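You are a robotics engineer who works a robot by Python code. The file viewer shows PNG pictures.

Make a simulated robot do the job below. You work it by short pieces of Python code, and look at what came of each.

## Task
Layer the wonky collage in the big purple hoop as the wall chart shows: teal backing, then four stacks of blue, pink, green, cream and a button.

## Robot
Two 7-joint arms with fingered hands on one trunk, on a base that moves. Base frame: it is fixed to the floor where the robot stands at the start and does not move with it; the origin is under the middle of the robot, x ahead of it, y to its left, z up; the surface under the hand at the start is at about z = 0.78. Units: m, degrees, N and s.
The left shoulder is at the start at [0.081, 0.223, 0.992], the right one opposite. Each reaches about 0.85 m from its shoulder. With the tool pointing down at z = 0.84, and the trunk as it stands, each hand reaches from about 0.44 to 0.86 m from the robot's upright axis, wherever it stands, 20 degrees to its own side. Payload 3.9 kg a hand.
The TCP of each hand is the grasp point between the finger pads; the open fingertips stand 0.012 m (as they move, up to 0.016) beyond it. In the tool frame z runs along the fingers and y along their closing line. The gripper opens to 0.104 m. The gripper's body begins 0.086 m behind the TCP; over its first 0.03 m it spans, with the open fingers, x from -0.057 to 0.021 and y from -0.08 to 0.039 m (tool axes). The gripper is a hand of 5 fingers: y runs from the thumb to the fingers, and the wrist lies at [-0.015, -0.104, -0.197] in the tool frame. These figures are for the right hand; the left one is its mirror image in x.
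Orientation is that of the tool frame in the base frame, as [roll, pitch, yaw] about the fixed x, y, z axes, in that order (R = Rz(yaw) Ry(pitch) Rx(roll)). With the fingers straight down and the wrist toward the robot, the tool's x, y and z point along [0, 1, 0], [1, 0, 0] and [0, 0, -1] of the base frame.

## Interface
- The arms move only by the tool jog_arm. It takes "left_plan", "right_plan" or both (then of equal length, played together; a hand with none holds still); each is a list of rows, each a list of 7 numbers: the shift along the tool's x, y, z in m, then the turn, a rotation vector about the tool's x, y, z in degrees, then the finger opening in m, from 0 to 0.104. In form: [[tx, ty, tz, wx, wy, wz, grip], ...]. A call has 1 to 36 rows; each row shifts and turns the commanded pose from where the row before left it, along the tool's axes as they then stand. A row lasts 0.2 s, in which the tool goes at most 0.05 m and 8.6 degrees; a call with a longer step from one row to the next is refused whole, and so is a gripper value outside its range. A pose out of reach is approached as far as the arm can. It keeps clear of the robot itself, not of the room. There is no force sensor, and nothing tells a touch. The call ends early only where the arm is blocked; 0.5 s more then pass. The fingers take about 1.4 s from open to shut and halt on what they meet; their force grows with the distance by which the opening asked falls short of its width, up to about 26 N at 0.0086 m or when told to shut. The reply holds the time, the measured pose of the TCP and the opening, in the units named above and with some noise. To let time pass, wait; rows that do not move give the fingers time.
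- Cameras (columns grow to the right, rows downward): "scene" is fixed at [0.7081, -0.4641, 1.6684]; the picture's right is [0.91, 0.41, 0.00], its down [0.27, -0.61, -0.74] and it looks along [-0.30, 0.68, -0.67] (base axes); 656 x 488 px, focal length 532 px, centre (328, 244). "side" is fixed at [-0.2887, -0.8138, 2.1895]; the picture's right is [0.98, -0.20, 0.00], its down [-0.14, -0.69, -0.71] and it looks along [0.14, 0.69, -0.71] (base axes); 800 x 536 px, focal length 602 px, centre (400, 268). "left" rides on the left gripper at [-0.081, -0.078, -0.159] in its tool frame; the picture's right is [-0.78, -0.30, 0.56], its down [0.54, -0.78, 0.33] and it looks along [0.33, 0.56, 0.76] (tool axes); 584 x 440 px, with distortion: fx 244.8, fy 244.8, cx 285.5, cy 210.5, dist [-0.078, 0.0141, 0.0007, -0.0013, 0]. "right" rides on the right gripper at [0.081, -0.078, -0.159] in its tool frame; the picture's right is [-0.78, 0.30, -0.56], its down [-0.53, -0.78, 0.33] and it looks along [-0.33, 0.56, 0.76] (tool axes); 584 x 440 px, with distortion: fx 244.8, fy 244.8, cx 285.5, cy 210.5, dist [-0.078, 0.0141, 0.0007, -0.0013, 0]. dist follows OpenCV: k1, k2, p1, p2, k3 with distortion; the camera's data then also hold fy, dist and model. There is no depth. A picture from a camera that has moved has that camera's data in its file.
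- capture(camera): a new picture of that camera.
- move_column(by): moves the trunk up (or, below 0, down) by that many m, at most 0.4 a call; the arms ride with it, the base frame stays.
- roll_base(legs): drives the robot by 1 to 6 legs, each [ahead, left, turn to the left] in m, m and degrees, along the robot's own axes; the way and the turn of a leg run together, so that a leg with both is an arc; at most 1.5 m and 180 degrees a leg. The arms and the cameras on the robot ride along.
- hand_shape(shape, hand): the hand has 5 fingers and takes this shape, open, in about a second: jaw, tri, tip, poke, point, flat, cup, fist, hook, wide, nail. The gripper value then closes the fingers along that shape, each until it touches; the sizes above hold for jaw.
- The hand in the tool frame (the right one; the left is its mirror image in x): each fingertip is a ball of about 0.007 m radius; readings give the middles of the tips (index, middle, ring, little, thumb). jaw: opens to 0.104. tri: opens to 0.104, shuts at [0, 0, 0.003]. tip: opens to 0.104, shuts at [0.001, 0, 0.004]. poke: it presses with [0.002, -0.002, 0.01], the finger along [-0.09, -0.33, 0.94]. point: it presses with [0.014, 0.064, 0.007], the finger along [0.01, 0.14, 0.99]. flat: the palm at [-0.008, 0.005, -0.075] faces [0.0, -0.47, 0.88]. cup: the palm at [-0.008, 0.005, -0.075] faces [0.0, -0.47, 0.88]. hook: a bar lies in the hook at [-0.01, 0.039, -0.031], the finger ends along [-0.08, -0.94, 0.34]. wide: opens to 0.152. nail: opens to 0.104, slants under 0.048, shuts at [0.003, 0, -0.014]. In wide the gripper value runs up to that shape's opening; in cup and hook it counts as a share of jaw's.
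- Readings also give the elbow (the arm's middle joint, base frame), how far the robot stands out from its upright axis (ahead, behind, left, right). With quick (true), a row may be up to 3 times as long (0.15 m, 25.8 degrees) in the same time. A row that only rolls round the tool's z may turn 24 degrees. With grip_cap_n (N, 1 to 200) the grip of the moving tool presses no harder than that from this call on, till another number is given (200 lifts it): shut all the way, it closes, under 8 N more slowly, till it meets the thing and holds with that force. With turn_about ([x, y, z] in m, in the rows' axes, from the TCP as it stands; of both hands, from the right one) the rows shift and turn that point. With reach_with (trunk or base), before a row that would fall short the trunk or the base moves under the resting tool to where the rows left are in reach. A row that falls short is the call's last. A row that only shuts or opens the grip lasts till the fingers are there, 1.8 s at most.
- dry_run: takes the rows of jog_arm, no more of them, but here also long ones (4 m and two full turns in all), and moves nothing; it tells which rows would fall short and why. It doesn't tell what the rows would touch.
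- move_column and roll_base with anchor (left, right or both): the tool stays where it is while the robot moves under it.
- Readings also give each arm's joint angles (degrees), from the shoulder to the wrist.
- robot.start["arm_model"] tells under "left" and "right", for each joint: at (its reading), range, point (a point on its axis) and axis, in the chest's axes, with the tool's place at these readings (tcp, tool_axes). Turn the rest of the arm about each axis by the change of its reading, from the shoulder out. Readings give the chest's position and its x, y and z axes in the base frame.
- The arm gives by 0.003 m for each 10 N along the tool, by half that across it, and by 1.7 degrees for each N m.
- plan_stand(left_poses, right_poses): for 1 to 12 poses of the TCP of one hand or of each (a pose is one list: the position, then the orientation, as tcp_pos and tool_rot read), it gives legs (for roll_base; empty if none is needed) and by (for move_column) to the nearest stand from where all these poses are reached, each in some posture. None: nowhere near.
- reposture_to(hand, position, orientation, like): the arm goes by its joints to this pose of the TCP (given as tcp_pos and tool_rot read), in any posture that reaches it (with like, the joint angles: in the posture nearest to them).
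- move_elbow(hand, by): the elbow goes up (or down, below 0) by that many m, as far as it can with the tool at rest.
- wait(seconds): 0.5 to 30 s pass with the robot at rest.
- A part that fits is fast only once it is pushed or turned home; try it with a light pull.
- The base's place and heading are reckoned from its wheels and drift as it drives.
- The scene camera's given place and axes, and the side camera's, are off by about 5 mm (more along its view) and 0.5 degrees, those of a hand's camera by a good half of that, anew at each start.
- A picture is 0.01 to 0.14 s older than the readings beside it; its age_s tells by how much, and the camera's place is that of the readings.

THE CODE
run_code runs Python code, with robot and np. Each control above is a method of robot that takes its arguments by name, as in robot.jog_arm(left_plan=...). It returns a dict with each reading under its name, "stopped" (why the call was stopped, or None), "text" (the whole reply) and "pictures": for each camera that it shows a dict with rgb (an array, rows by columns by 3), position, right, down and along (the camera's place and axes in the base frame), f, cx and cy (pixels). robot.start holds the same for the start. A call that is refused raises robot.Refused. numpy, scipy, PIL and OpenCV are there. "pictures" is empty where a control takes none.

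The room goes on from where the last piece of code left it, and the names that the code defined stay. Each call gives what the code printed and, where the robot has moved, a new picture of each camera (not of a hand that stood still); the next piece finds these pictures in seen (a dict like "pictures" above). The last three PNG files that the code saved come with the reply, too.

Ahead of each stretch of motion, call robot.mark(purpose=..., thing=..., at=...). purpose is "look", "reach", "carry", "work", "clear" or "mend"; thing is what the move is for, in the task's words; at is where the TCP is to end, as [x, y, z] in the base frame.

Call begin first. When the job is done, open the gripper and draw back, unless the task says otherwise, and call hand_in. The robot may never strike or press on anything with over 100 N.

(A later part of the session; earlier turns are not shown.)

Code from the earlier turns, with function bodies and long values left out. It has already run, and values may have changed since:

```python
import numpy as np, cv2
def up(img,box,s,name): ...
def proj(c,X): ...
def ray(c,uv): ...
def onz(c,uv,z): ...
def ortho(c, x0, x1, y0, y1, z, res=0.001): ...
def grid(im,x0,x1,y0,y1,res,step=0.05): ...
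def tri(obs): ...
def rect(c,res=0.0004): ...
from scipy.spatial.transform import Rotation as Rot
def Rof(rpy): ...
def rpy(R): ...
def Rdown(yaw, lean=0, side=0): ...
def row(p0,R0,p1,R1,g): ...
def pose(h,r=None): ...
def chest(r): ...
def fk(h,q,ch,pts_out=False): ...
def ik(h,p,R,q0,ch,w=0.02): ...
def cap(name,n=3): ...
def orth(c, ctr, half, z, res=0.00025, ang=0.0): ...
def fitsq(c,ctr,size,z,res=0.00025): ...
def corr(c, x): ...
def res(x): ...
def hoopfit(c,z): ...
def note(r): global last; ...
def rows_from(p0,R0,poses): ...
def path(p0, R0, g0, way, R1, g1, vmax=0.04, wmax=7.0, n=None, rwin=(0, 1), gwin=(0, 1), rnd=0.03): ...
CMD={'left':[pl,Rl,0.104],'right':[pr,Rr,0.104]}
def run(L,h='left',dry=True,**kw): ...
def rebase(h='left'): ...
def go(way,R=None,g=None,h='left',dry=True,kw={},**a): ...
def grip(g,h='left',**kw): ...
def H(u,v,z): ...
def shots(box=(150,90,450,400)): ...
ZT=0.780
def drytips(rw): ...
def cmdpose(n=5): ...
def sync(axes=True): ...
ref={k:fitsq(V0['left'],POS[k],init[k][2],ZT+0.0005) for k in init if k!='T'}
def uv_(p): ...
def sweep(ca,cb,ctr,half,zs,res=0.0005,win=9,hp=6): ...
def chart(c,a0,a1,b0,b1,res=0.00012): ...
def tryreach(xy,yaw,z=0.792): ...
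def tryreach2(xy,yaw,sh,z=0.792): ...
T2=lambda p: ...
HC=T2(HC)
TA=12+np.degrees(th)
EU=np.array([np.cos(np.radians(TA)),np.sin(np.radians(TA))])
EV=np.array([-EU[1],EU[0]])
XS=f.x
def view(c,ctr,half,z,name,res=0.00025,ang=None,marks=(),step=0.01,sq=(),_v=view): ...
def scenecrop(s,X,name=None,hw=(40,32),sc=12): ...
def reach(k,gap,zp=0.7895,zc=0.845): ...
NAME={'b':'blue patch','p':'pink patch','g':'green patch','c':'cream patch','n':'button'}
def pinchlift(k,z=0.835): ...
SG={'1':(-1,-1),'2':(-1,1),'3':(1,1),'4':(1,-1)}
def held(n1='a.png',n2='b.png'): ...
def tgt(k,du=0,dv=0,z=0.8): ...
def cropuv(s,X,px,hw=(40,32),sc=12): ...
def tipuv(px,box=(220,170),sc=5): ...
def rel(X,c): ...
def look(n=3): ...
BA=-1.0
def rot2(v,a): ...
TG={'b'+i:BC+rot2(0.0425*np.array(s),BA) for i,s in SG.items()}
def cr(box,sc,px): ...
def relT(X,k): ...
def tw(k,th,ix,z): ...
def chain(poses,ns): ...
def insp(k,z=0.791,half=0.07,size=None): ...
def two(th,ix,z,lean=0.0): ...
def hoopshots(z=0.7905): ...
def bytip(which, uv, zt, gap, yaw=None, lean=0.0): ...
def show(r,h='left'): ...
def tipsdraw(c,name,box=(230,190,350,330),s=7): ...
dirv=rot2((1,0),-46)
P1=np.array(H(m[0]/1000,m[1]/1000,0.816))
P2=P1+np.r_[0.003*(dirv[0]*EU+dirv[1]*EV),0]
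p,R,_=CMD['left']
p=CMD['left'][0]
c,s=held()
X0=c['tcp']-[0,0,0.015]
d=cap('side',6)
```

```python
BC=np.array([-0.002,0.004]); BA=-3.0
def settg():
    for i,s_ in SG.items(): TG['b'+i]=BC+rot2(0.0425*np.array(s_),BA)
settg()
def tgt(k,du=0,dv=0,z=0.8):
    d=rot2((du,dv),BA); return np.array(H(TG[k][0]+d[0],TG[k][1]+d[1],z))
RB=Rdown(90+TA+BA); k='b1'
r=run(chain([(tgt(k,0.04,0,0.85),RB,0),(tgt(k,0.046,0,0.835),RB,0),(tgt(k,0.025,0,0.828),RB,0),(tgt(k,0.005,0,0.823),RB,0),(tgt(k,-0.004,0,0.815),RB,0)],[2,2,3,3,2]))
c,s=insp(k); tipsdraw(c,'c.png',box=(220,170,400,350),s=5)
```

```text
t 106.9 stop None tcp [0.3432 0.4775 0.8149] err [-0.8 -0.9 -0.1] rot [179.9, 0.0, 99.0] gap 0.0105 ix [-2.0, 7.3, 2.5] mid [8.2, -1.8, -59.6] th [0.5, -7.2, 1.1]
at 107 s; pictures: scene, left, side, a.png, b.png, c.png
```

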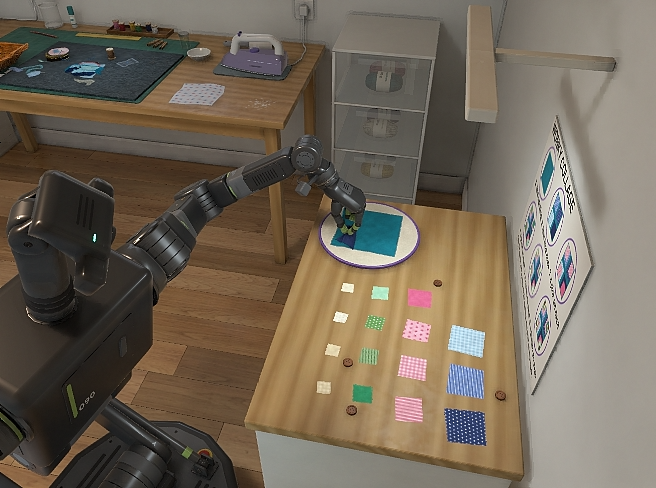

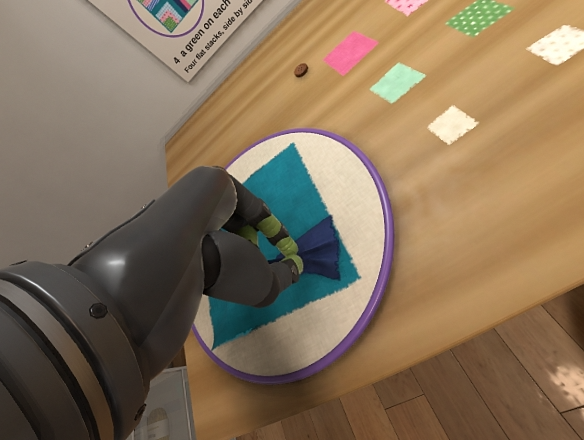

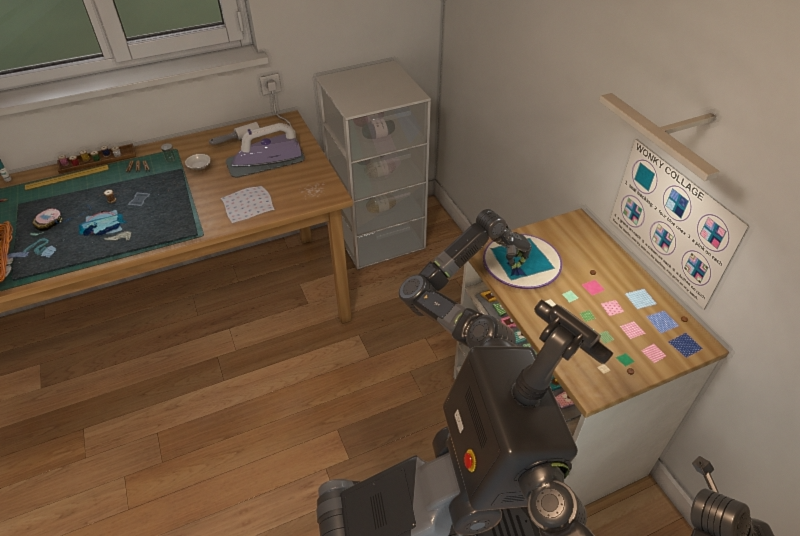

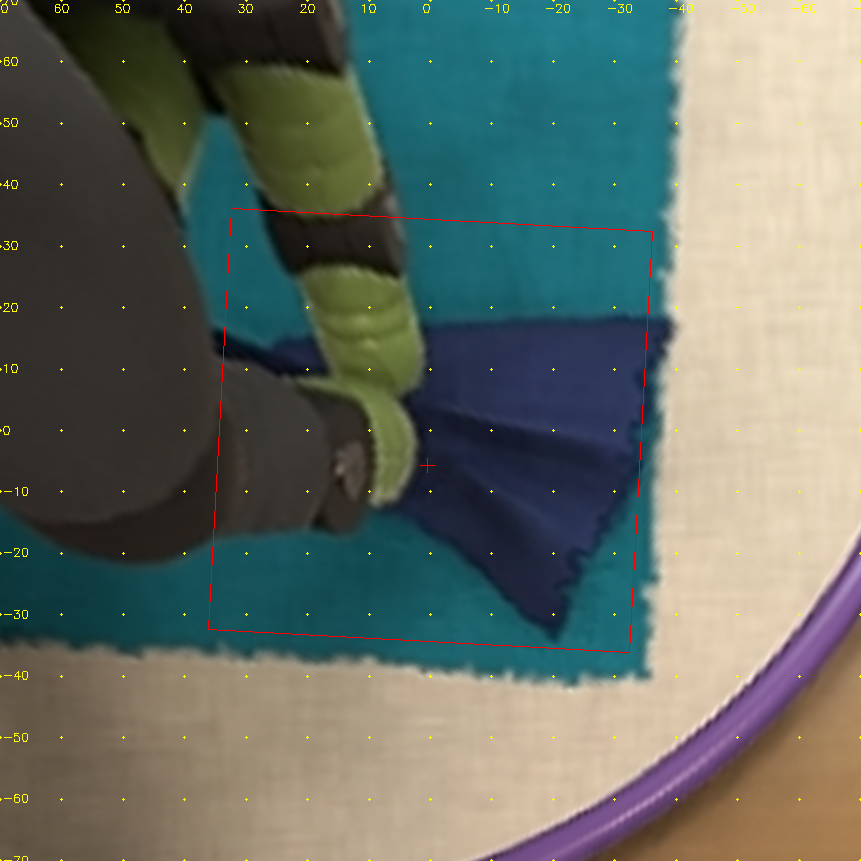

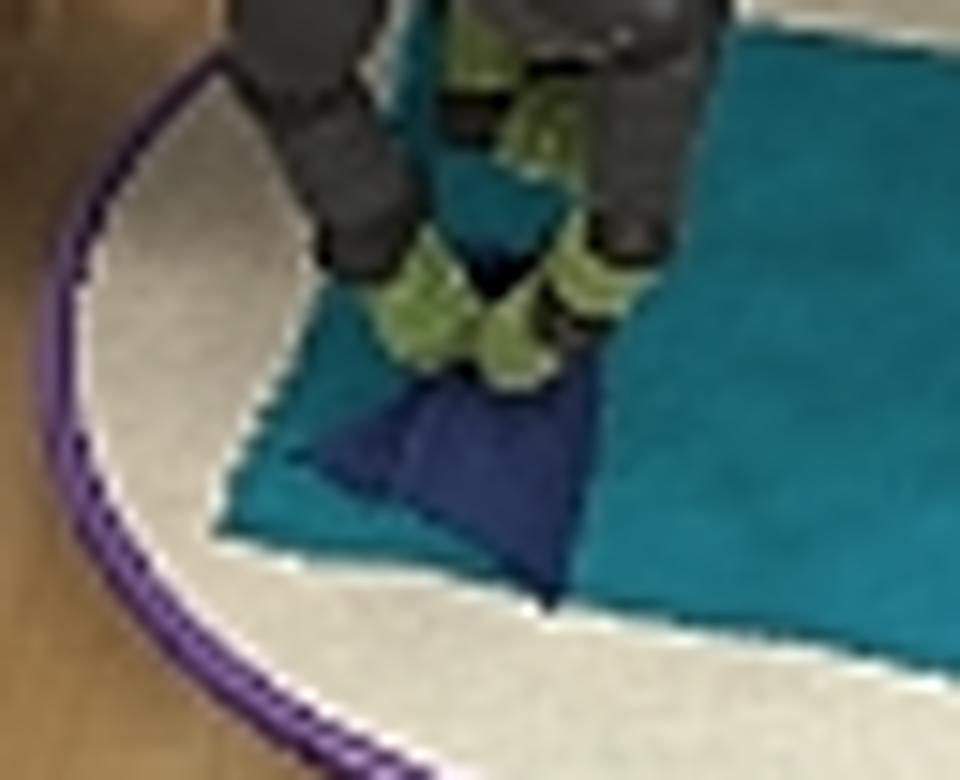

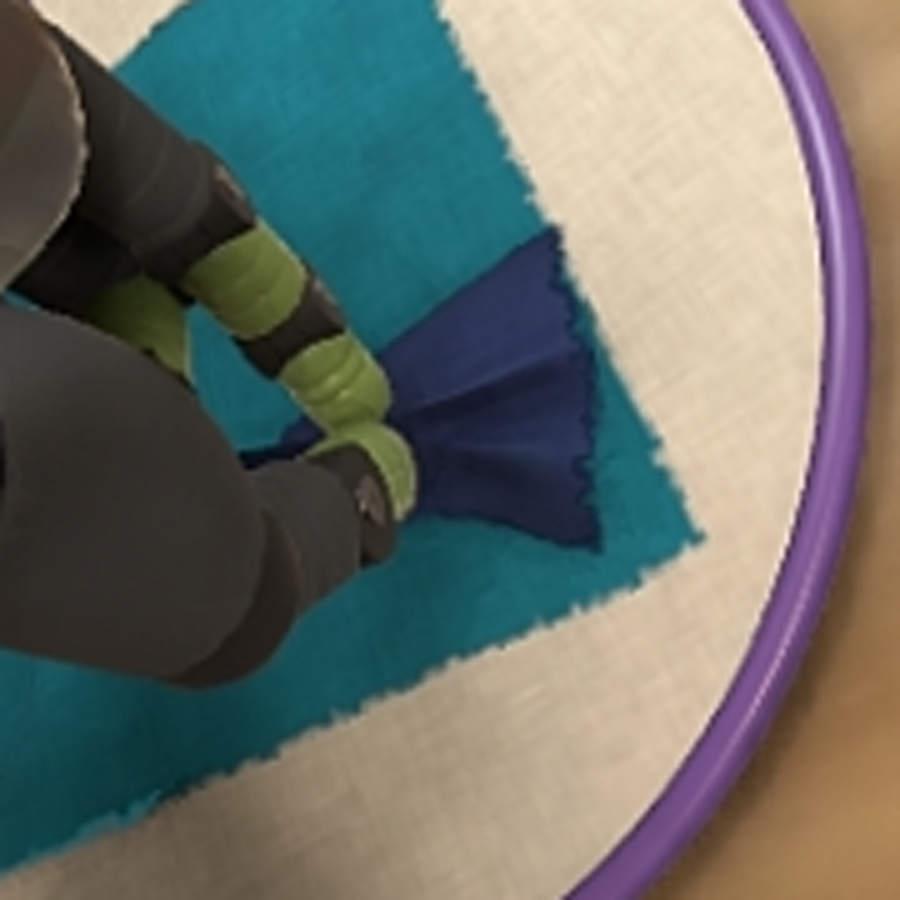

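```python
r=run(chain([(tgt(k,0.001,0.001,0.802),RB,0)],[4]))
c,s=insp(k); tipsdraw(c,'c.png',box=(220,170,400,350),s=5)
```

```text
t 108.0 stop None tcp [0.3472 0.481  0.8003] err [-1.6  0.8 -1.7] rot [179.9, 0.0, 99.0] gap 0.0105 ix [-2.0, 7.3, 2.5] mid [8.2, -1.8, -59.6] th [0.5, -7.2, 1.1]
at 108 s; pictures: scene, left, side, a.png, b.png, c.png
```

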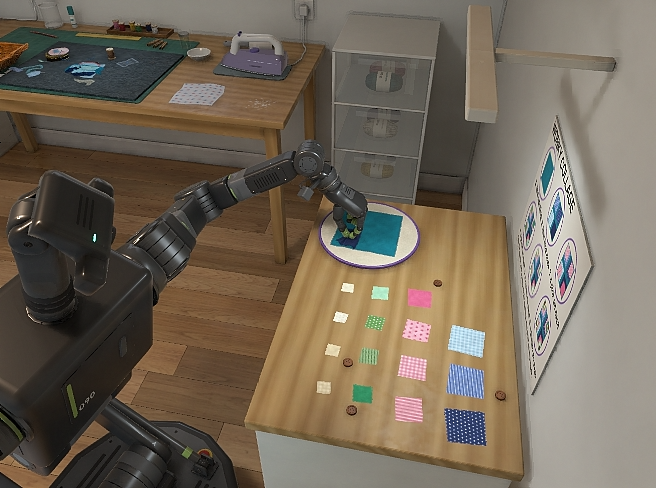

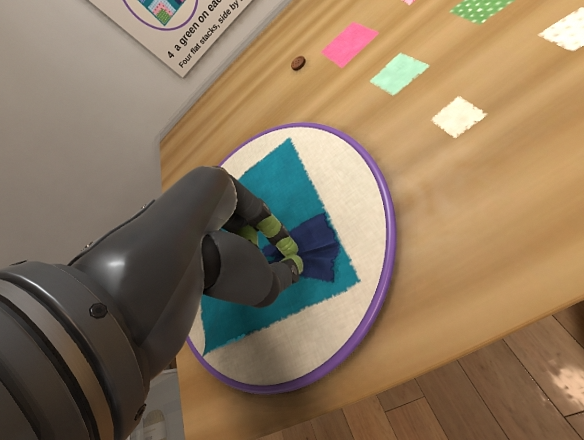

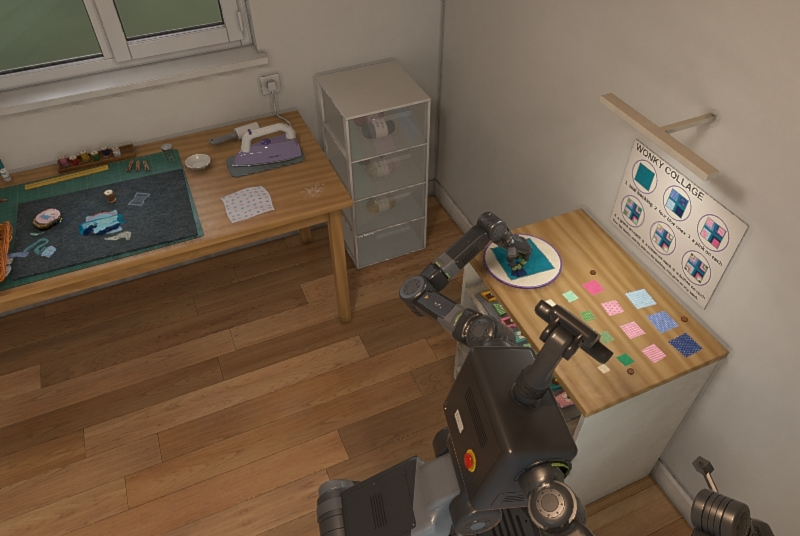

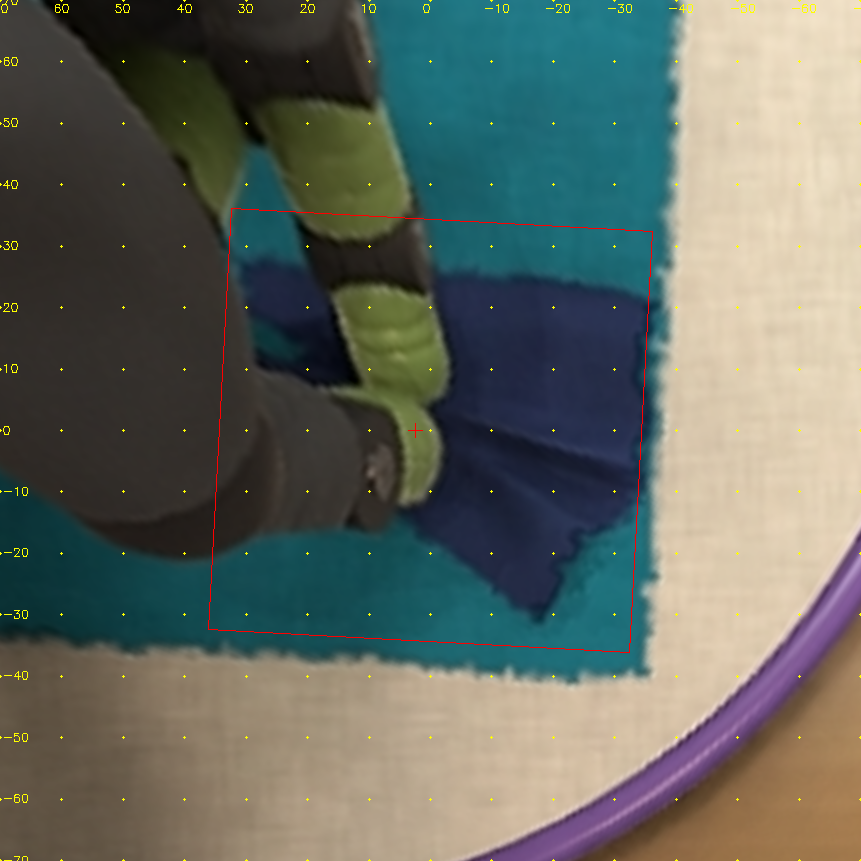

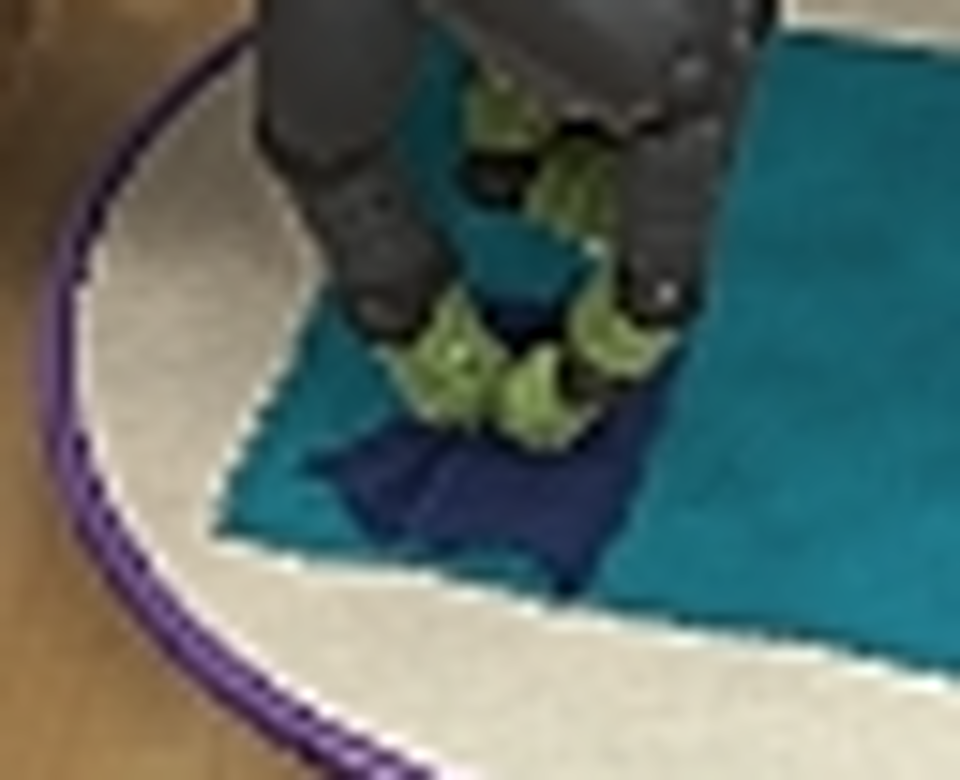

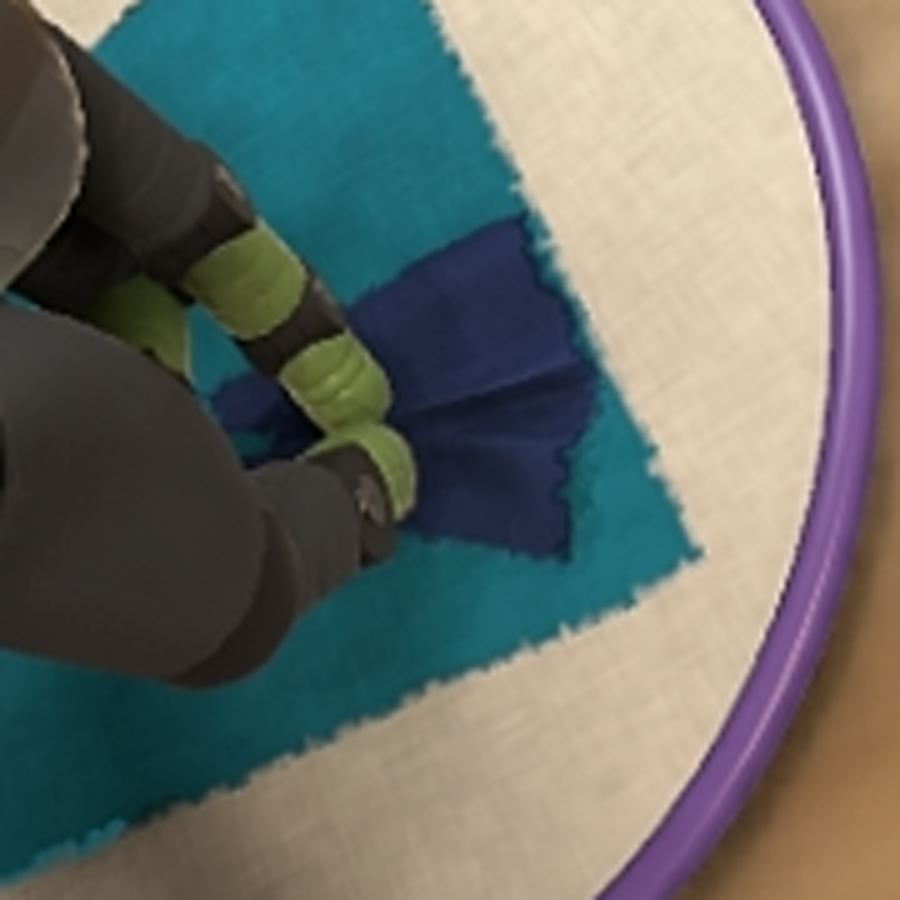

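```python
robot.mark(purpose='work',thing='blue patch',at=[float(v) for v in tgt(k,-0.0045,0.001,0.83)])
L=[(tgt(k,0.001,0.001,0.7992),RB,0.0),(tgt(k,-0.0008,0.001,0.799),RB,0.017),(tgt(k,-0.0027,0.001,0.799),RB,0.024),(tgt(k,-0.0045,0.001,0.799),RB,0.031),
   (tgt(k,-0.0045,0.001,0.799),RB,0.031),(tgt(k,-0.0045,0.001,0.808),RB,0.031),(tgt(k,-0.0045,0.001,0.822),RB,0.031),(tgt(k,-0.0045,0.001,0.83),RB,0.031)]
r=run(L)
c,s=insp(k); tipsdraw(c,'c.png',box=(220,170,400,350),s=5)
```

```text
t 110.0 stop None tcp [0.3419 0.4802 0.8285] err [-1.5  0.9 -1.5] rot [179.9, 0.0, 99.0] gap 0.0318 ix [-1.0, 22.9, 3.8] mid [8.6, -4.1, -48.1] th [-0.4, -22.5, 3.0]
at 110 s; pictures: scene, left, side, a.png, b.png, c.png
```

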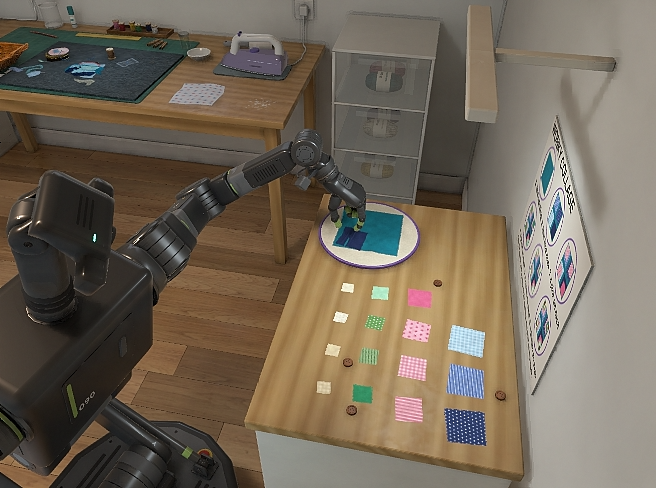

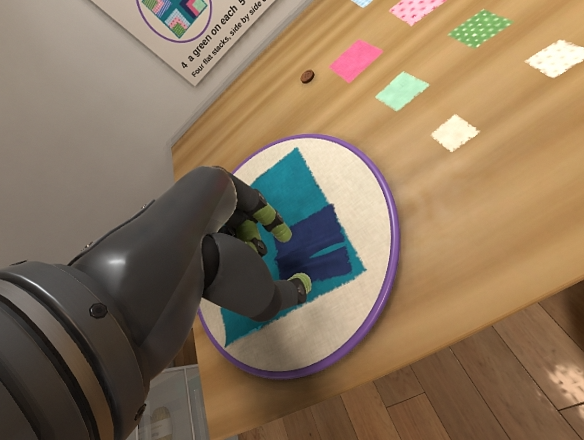

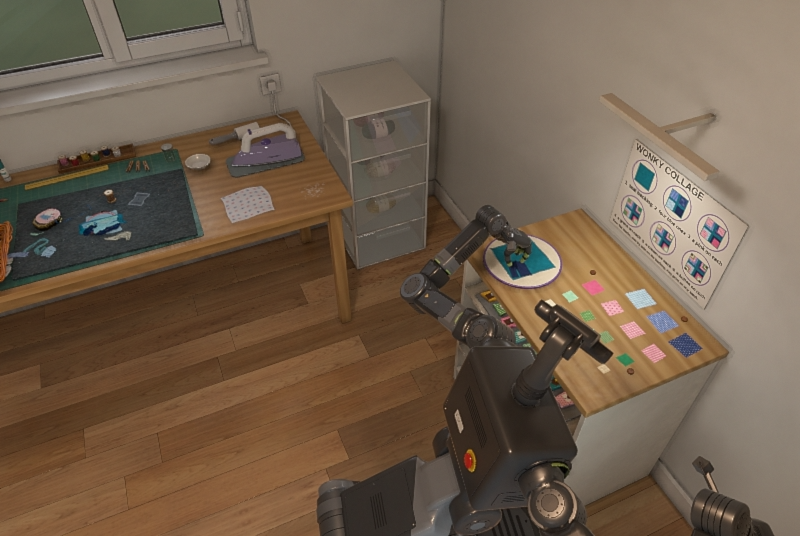

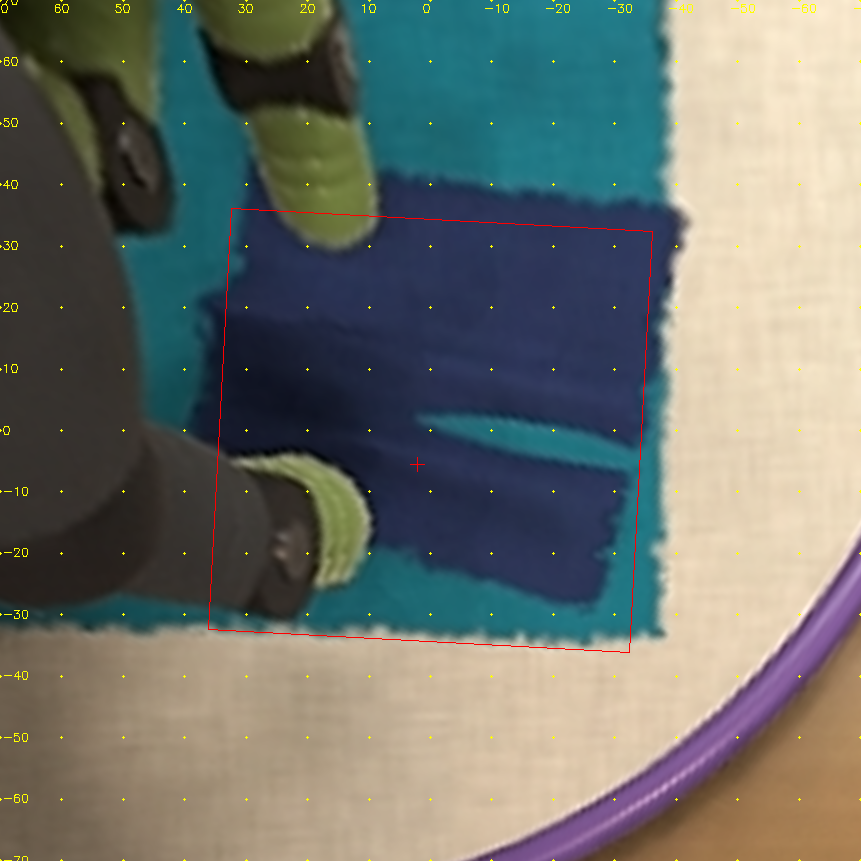

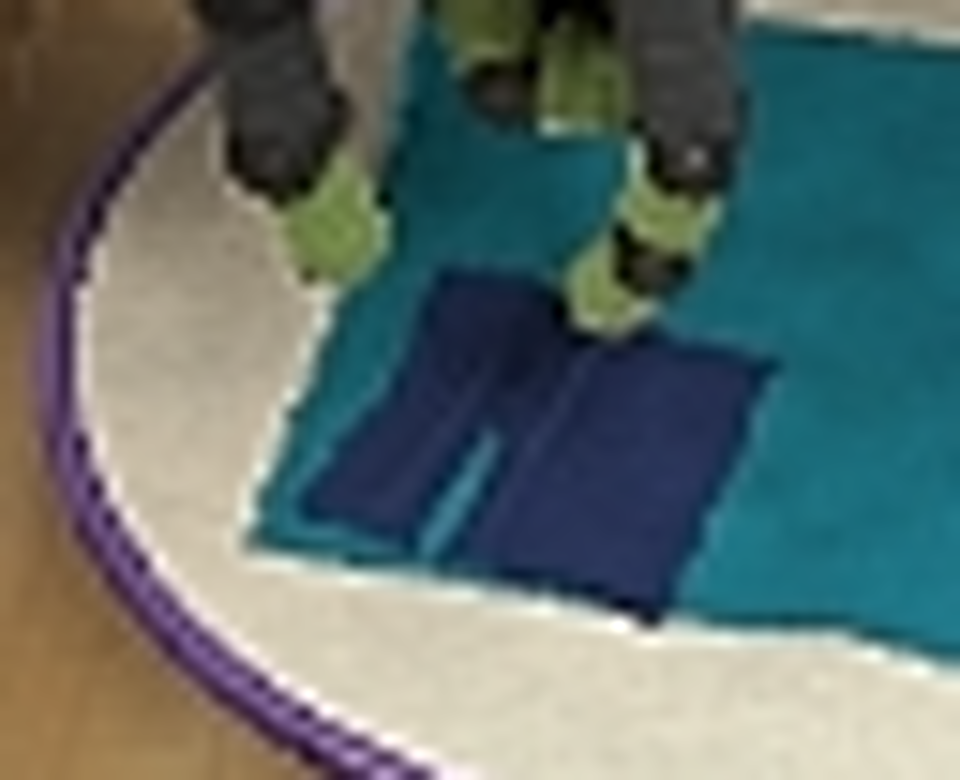

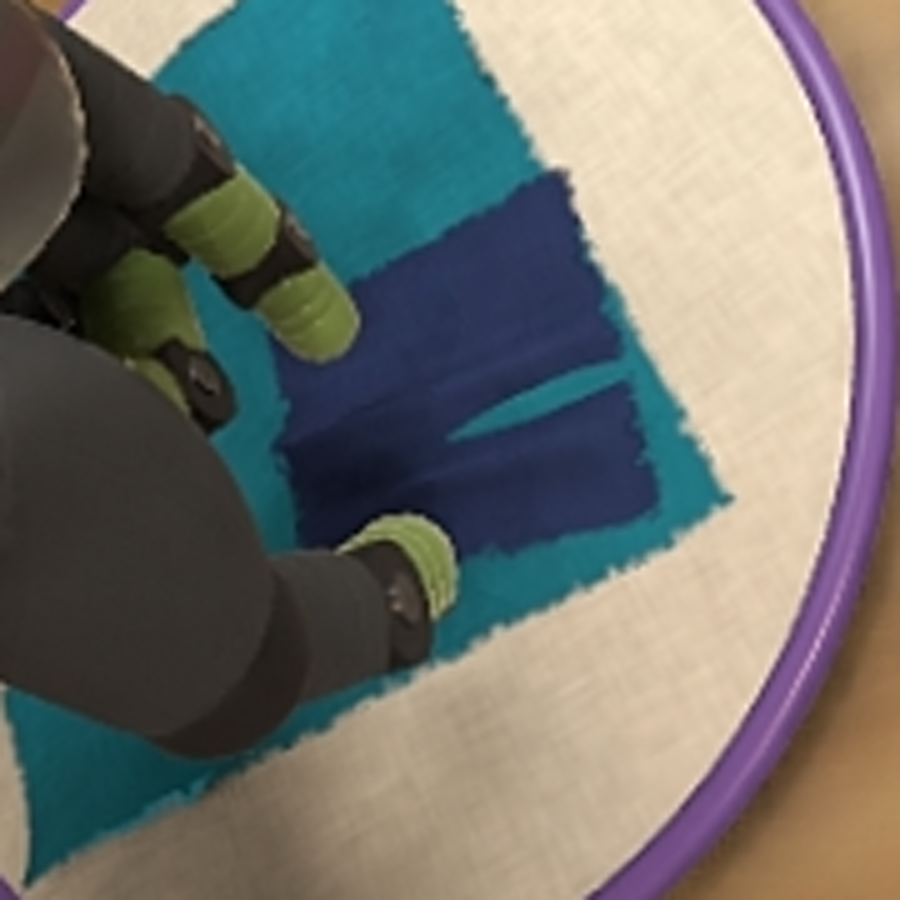

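```python
def stroke(th0,ix0,th1,ix1,zp=0.7988,lean=-0.5,zup=0.83,approach=True,n=None,zh=0.822):
    # land, spread while pressing, lift at once; places in hoop mm
    p0,R0,g0=two(th0,ix0,zp,lean); p1,R1,g1=two(th1,ix1,zp,lean)
    n=n or int(max(1,min(4,(g1-g0)//0.0033)))
    L=[]
    if approach:
        q=p0.copy(); q[2]=zh
        L=[(p,R,g0) for p,R,_ in path(*CMD['left'],[q],R0,g0,n=max(4,int(np.linalg.norm(q-CMD['left'][0])/0.025)+2,int(np.degrees(Rot.from_matrix(CMD['left'][1].T@R0).magnitude())/5.5)+1))]
    L+=[(p0+[0,0,0.012],R0,g0),(p0+[0,0,0.004],R0,g0),(p0,R0,g0)]
    rv=Rot.from_matrix(R0.T@R1).as_rotvec()
    for i in range(1,n+1): t=i/n; L.append((p0+(p1-p0)*t,R0@Rot.from_rotvec(rv*t).as_matrix(),g0+(g1-g0)*t))
    L+=[(p1,R1,g1),(p1+[0,0,0.009],R1,g1),(np.r_[p1[:2],(zup+zp+0.009)/2+0.003],R1,g1),(np.r_[p1[:2],zup],R1,g1)]
    return run(L,grip_cap_n=200)
o=np.array(TG['b1'])*1000
robot.mark(purpose='work',thing='blue patch',at=[float(v) for v in two(o+[-23,23],o+[56,23],0.801)[0]])
r=stroke(o+[-12,23],o+[56,23],o+[-23,23],o+[56,23],zup=0.845)
c,s=insp(k); view(c,HC,(0.13,0.13),0.7905,'c.png',res=0.00028,sq=[(*HC,TA,0.161)],marks=[c['tcp']],step=0.02);
```

```text
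t 113.2 stop None tcp [0.3583 0.5057 0.8446] err [-1.1  0.8 -0.4] rot [-179.7, 0.1, 101.7] gap 0.0642 ix [-0.4, 39.4, 4.3] mid [8.6, -4.1, -48.1] th [0.1, -41.1, 2.9]
at 113 s; pictures: scene, left, side, a.png, b.png, c.png
```

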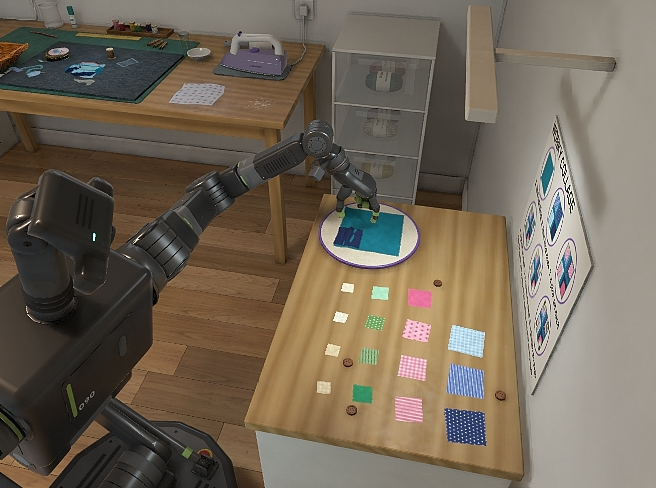

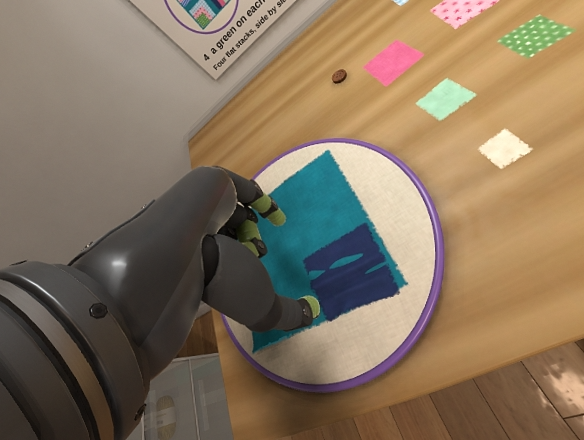

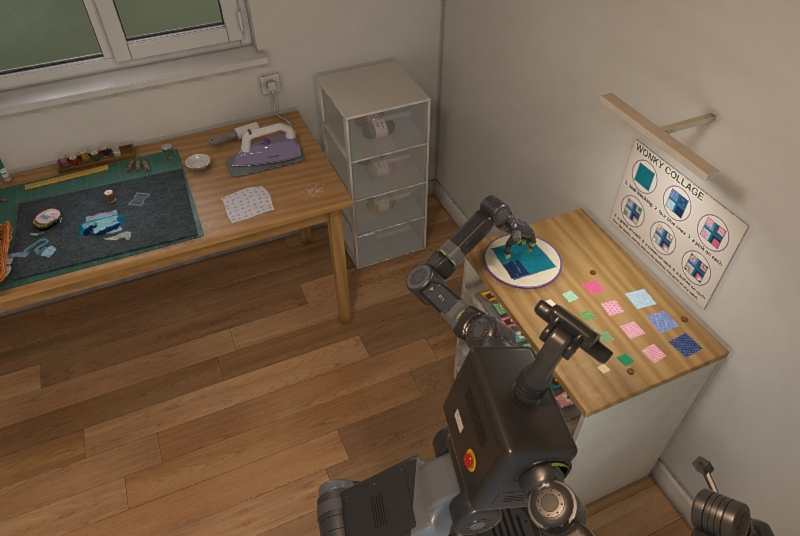

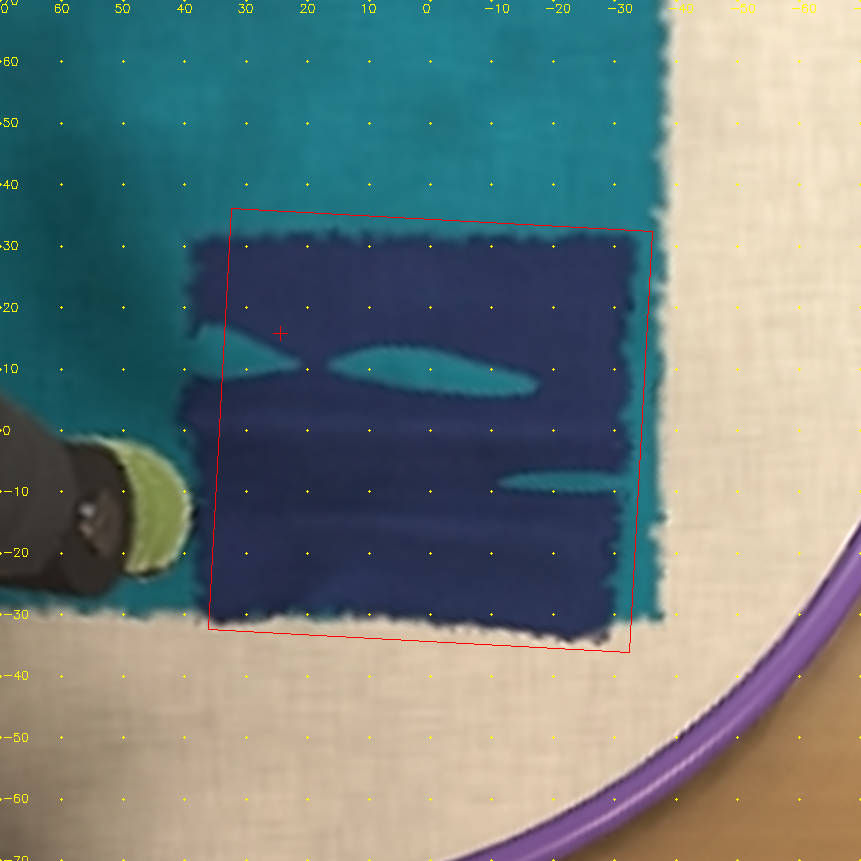

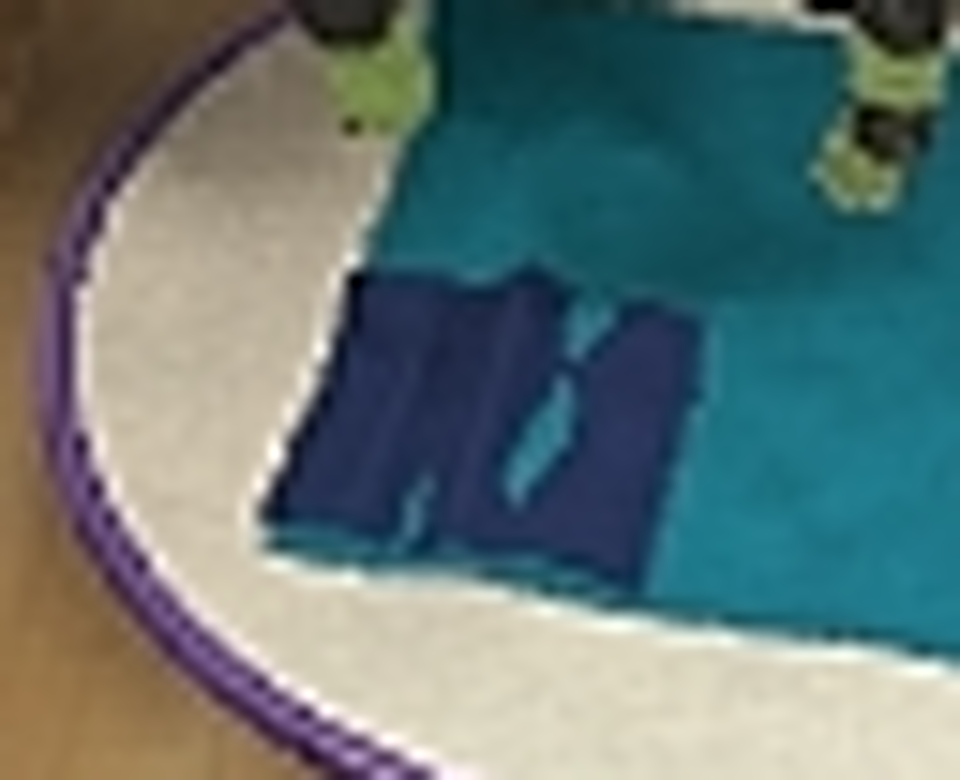

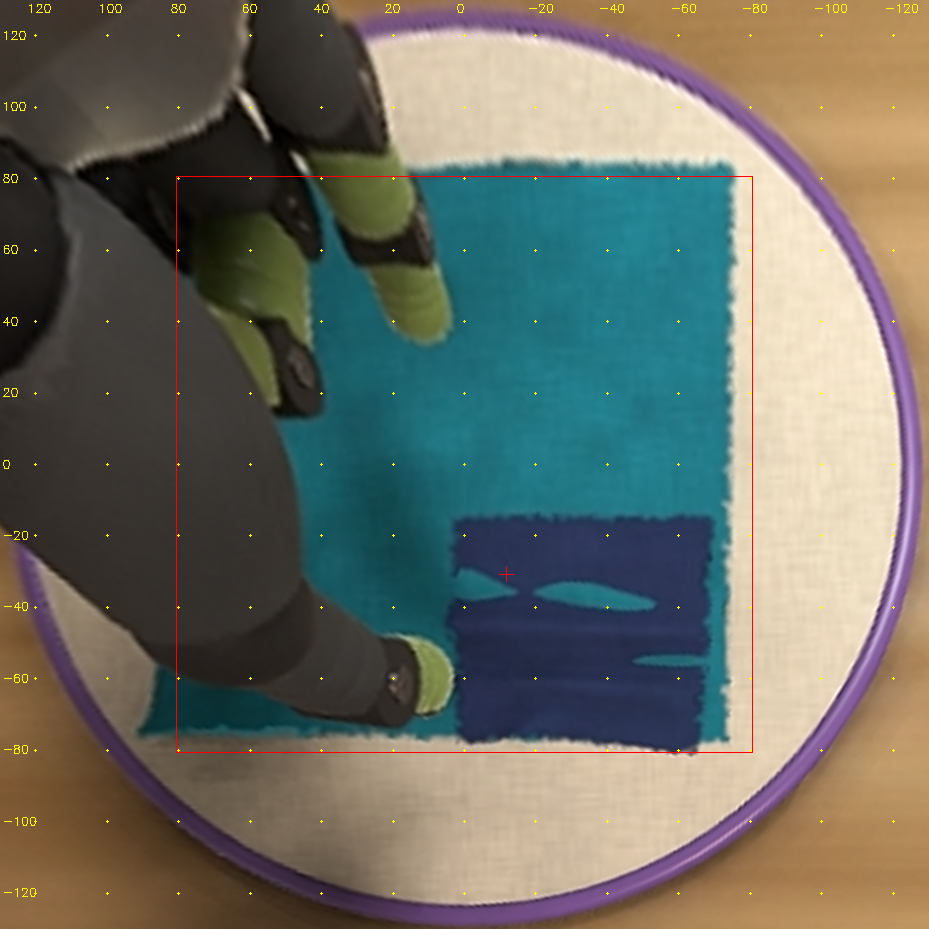

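```python
BC=np.array([0.0035,0.006]); BA=-0.7; settg(); RB=Rdown(90+TA+BA)
PK={}
def reach(k,gap=0.017,inside=0.0035,zp=0.7895,zc=0.845,dyaw=0.0,off=None):
    x,y,an,sz=ref[k]; a=np.radians(an+dyaw); e=np.array([np.cos(a),np.sin(a)])
    d=-sz/2+inside+(gap+0.0145)/2 if off is None else off
    xy=np.array([x,y])+d*e; p0=CMD['left'][0]; PK[k]=d
    robot.mark(purpose='reach',thing=NAME[k[0]],at=[float(xy[0]),float(xy[1]),0.7915])
    way=[[*xy,zc-0.008],[*xy,zp+0.006]]
    if p0[2]<zc-0.012: way=[[p0[0],p0[1],zc]]+way
    L=[(p,R,gap) for p,R,_ in path(*CMD['left'],way,Rdown(90+an+dyaw),gap,rwin=(0.05,0.8),vmax=0.045)]
    L+=[(np.array([*xy,zp+0.002]),L[-1][1],gap),(np.array([*xy,zp]),L[-1][1],gap)]
    r=run(L,grip_cap_n=200)
    c=look(); view(c,ref[k],0.06,ZT+0.0005,'a.png',res=0.00015,sq=[ref[k]],marks=[c['tcp']]+[c['tcp']+c['R']@c['tips'][i] for i in (0,4)])
    return c
sync()
k='b2'; c=reach(k)
```

```text
sync: cmd-mine mm [-0.6  0.7 -1. ] meas-cmd [-0.5  0.1  0.6] rpy [-179.48   -0.    101.76]
t 116.7 stop None tcp [0.6788 0.287  0.7921] err [ 0.8 -0.5  2.6] rot [-179.8, 0.0, 96.5] gap 0.0177 ix [-1.4, 15.6, 3.7] mid [9.0, -3.1, -47.1] th [-0.5, -17.2, 2.7]
at 117 s; pictures: scene, left, side, a.png
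```

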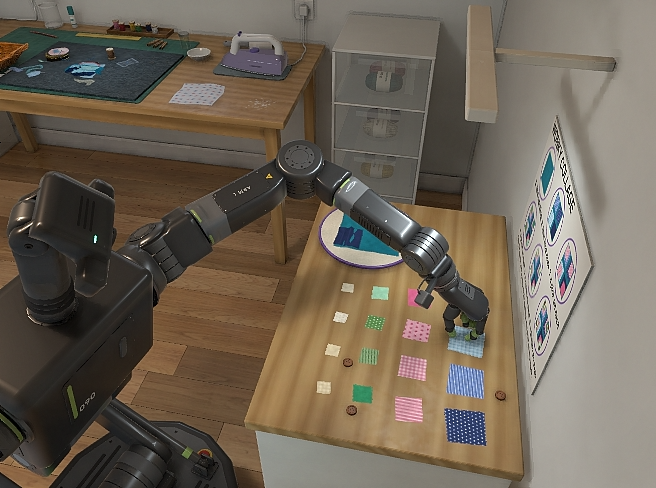

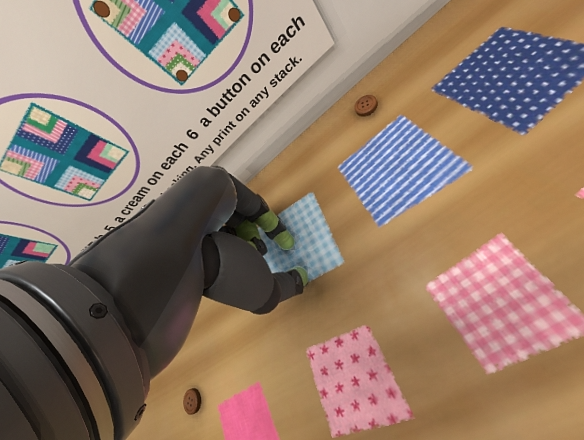

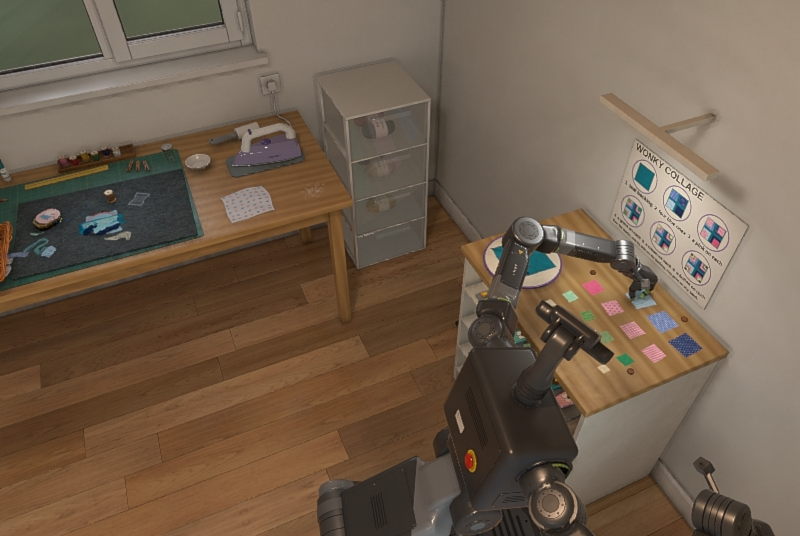

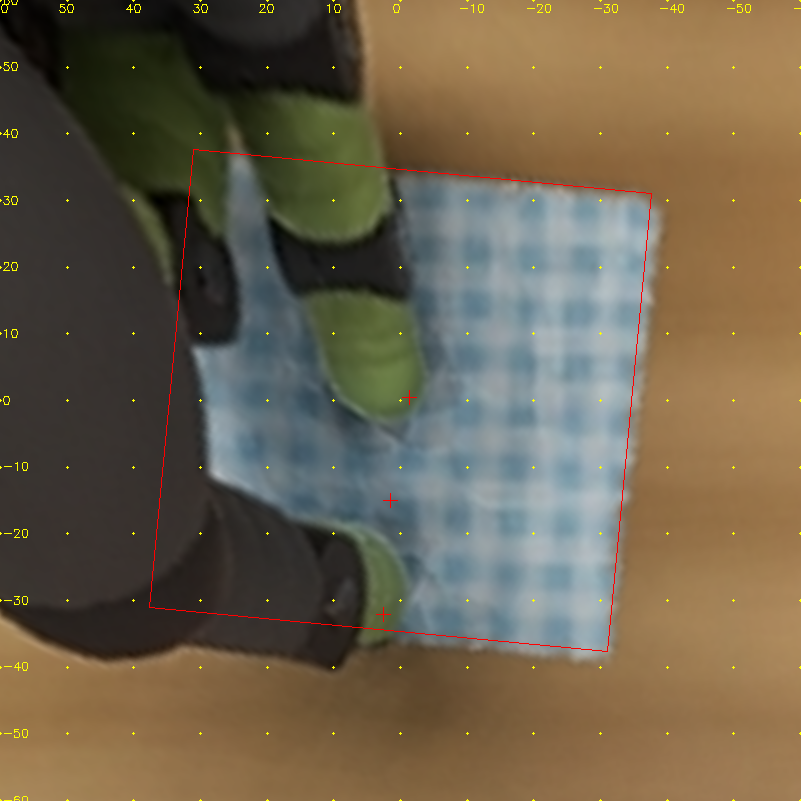

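```python
import inspect
s=cap('scene',4); c=look()
from PIL import Image
Image.fromarray(s['rgb']).resize((1312,976),Image.LANCZOS).save('c.png')
view(c,ref['b2'],0.06,ZT+0.0005,'a.png',res=0.00015,sq=[ref['b2']],marks=[c['tcp']]+[c['tcp']+c['R']@c['tips'][i] for i in (0,4)])
up(s['rgb'],(315,190,430,280),9,'b.png')
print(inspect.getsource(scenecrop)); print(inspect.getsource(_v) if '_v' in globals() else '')
```

```text
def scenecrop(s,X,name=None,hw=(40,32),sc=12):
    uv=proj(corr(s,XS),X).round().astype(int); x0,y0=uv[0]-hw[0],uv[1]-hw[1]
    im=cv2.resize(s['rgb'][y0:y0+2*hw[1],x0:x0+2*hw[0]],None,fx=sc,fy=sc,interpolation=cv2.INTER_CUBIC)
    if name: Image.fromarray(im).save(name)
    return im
at 117 s; pictures: c.png, a.png, b.png
```

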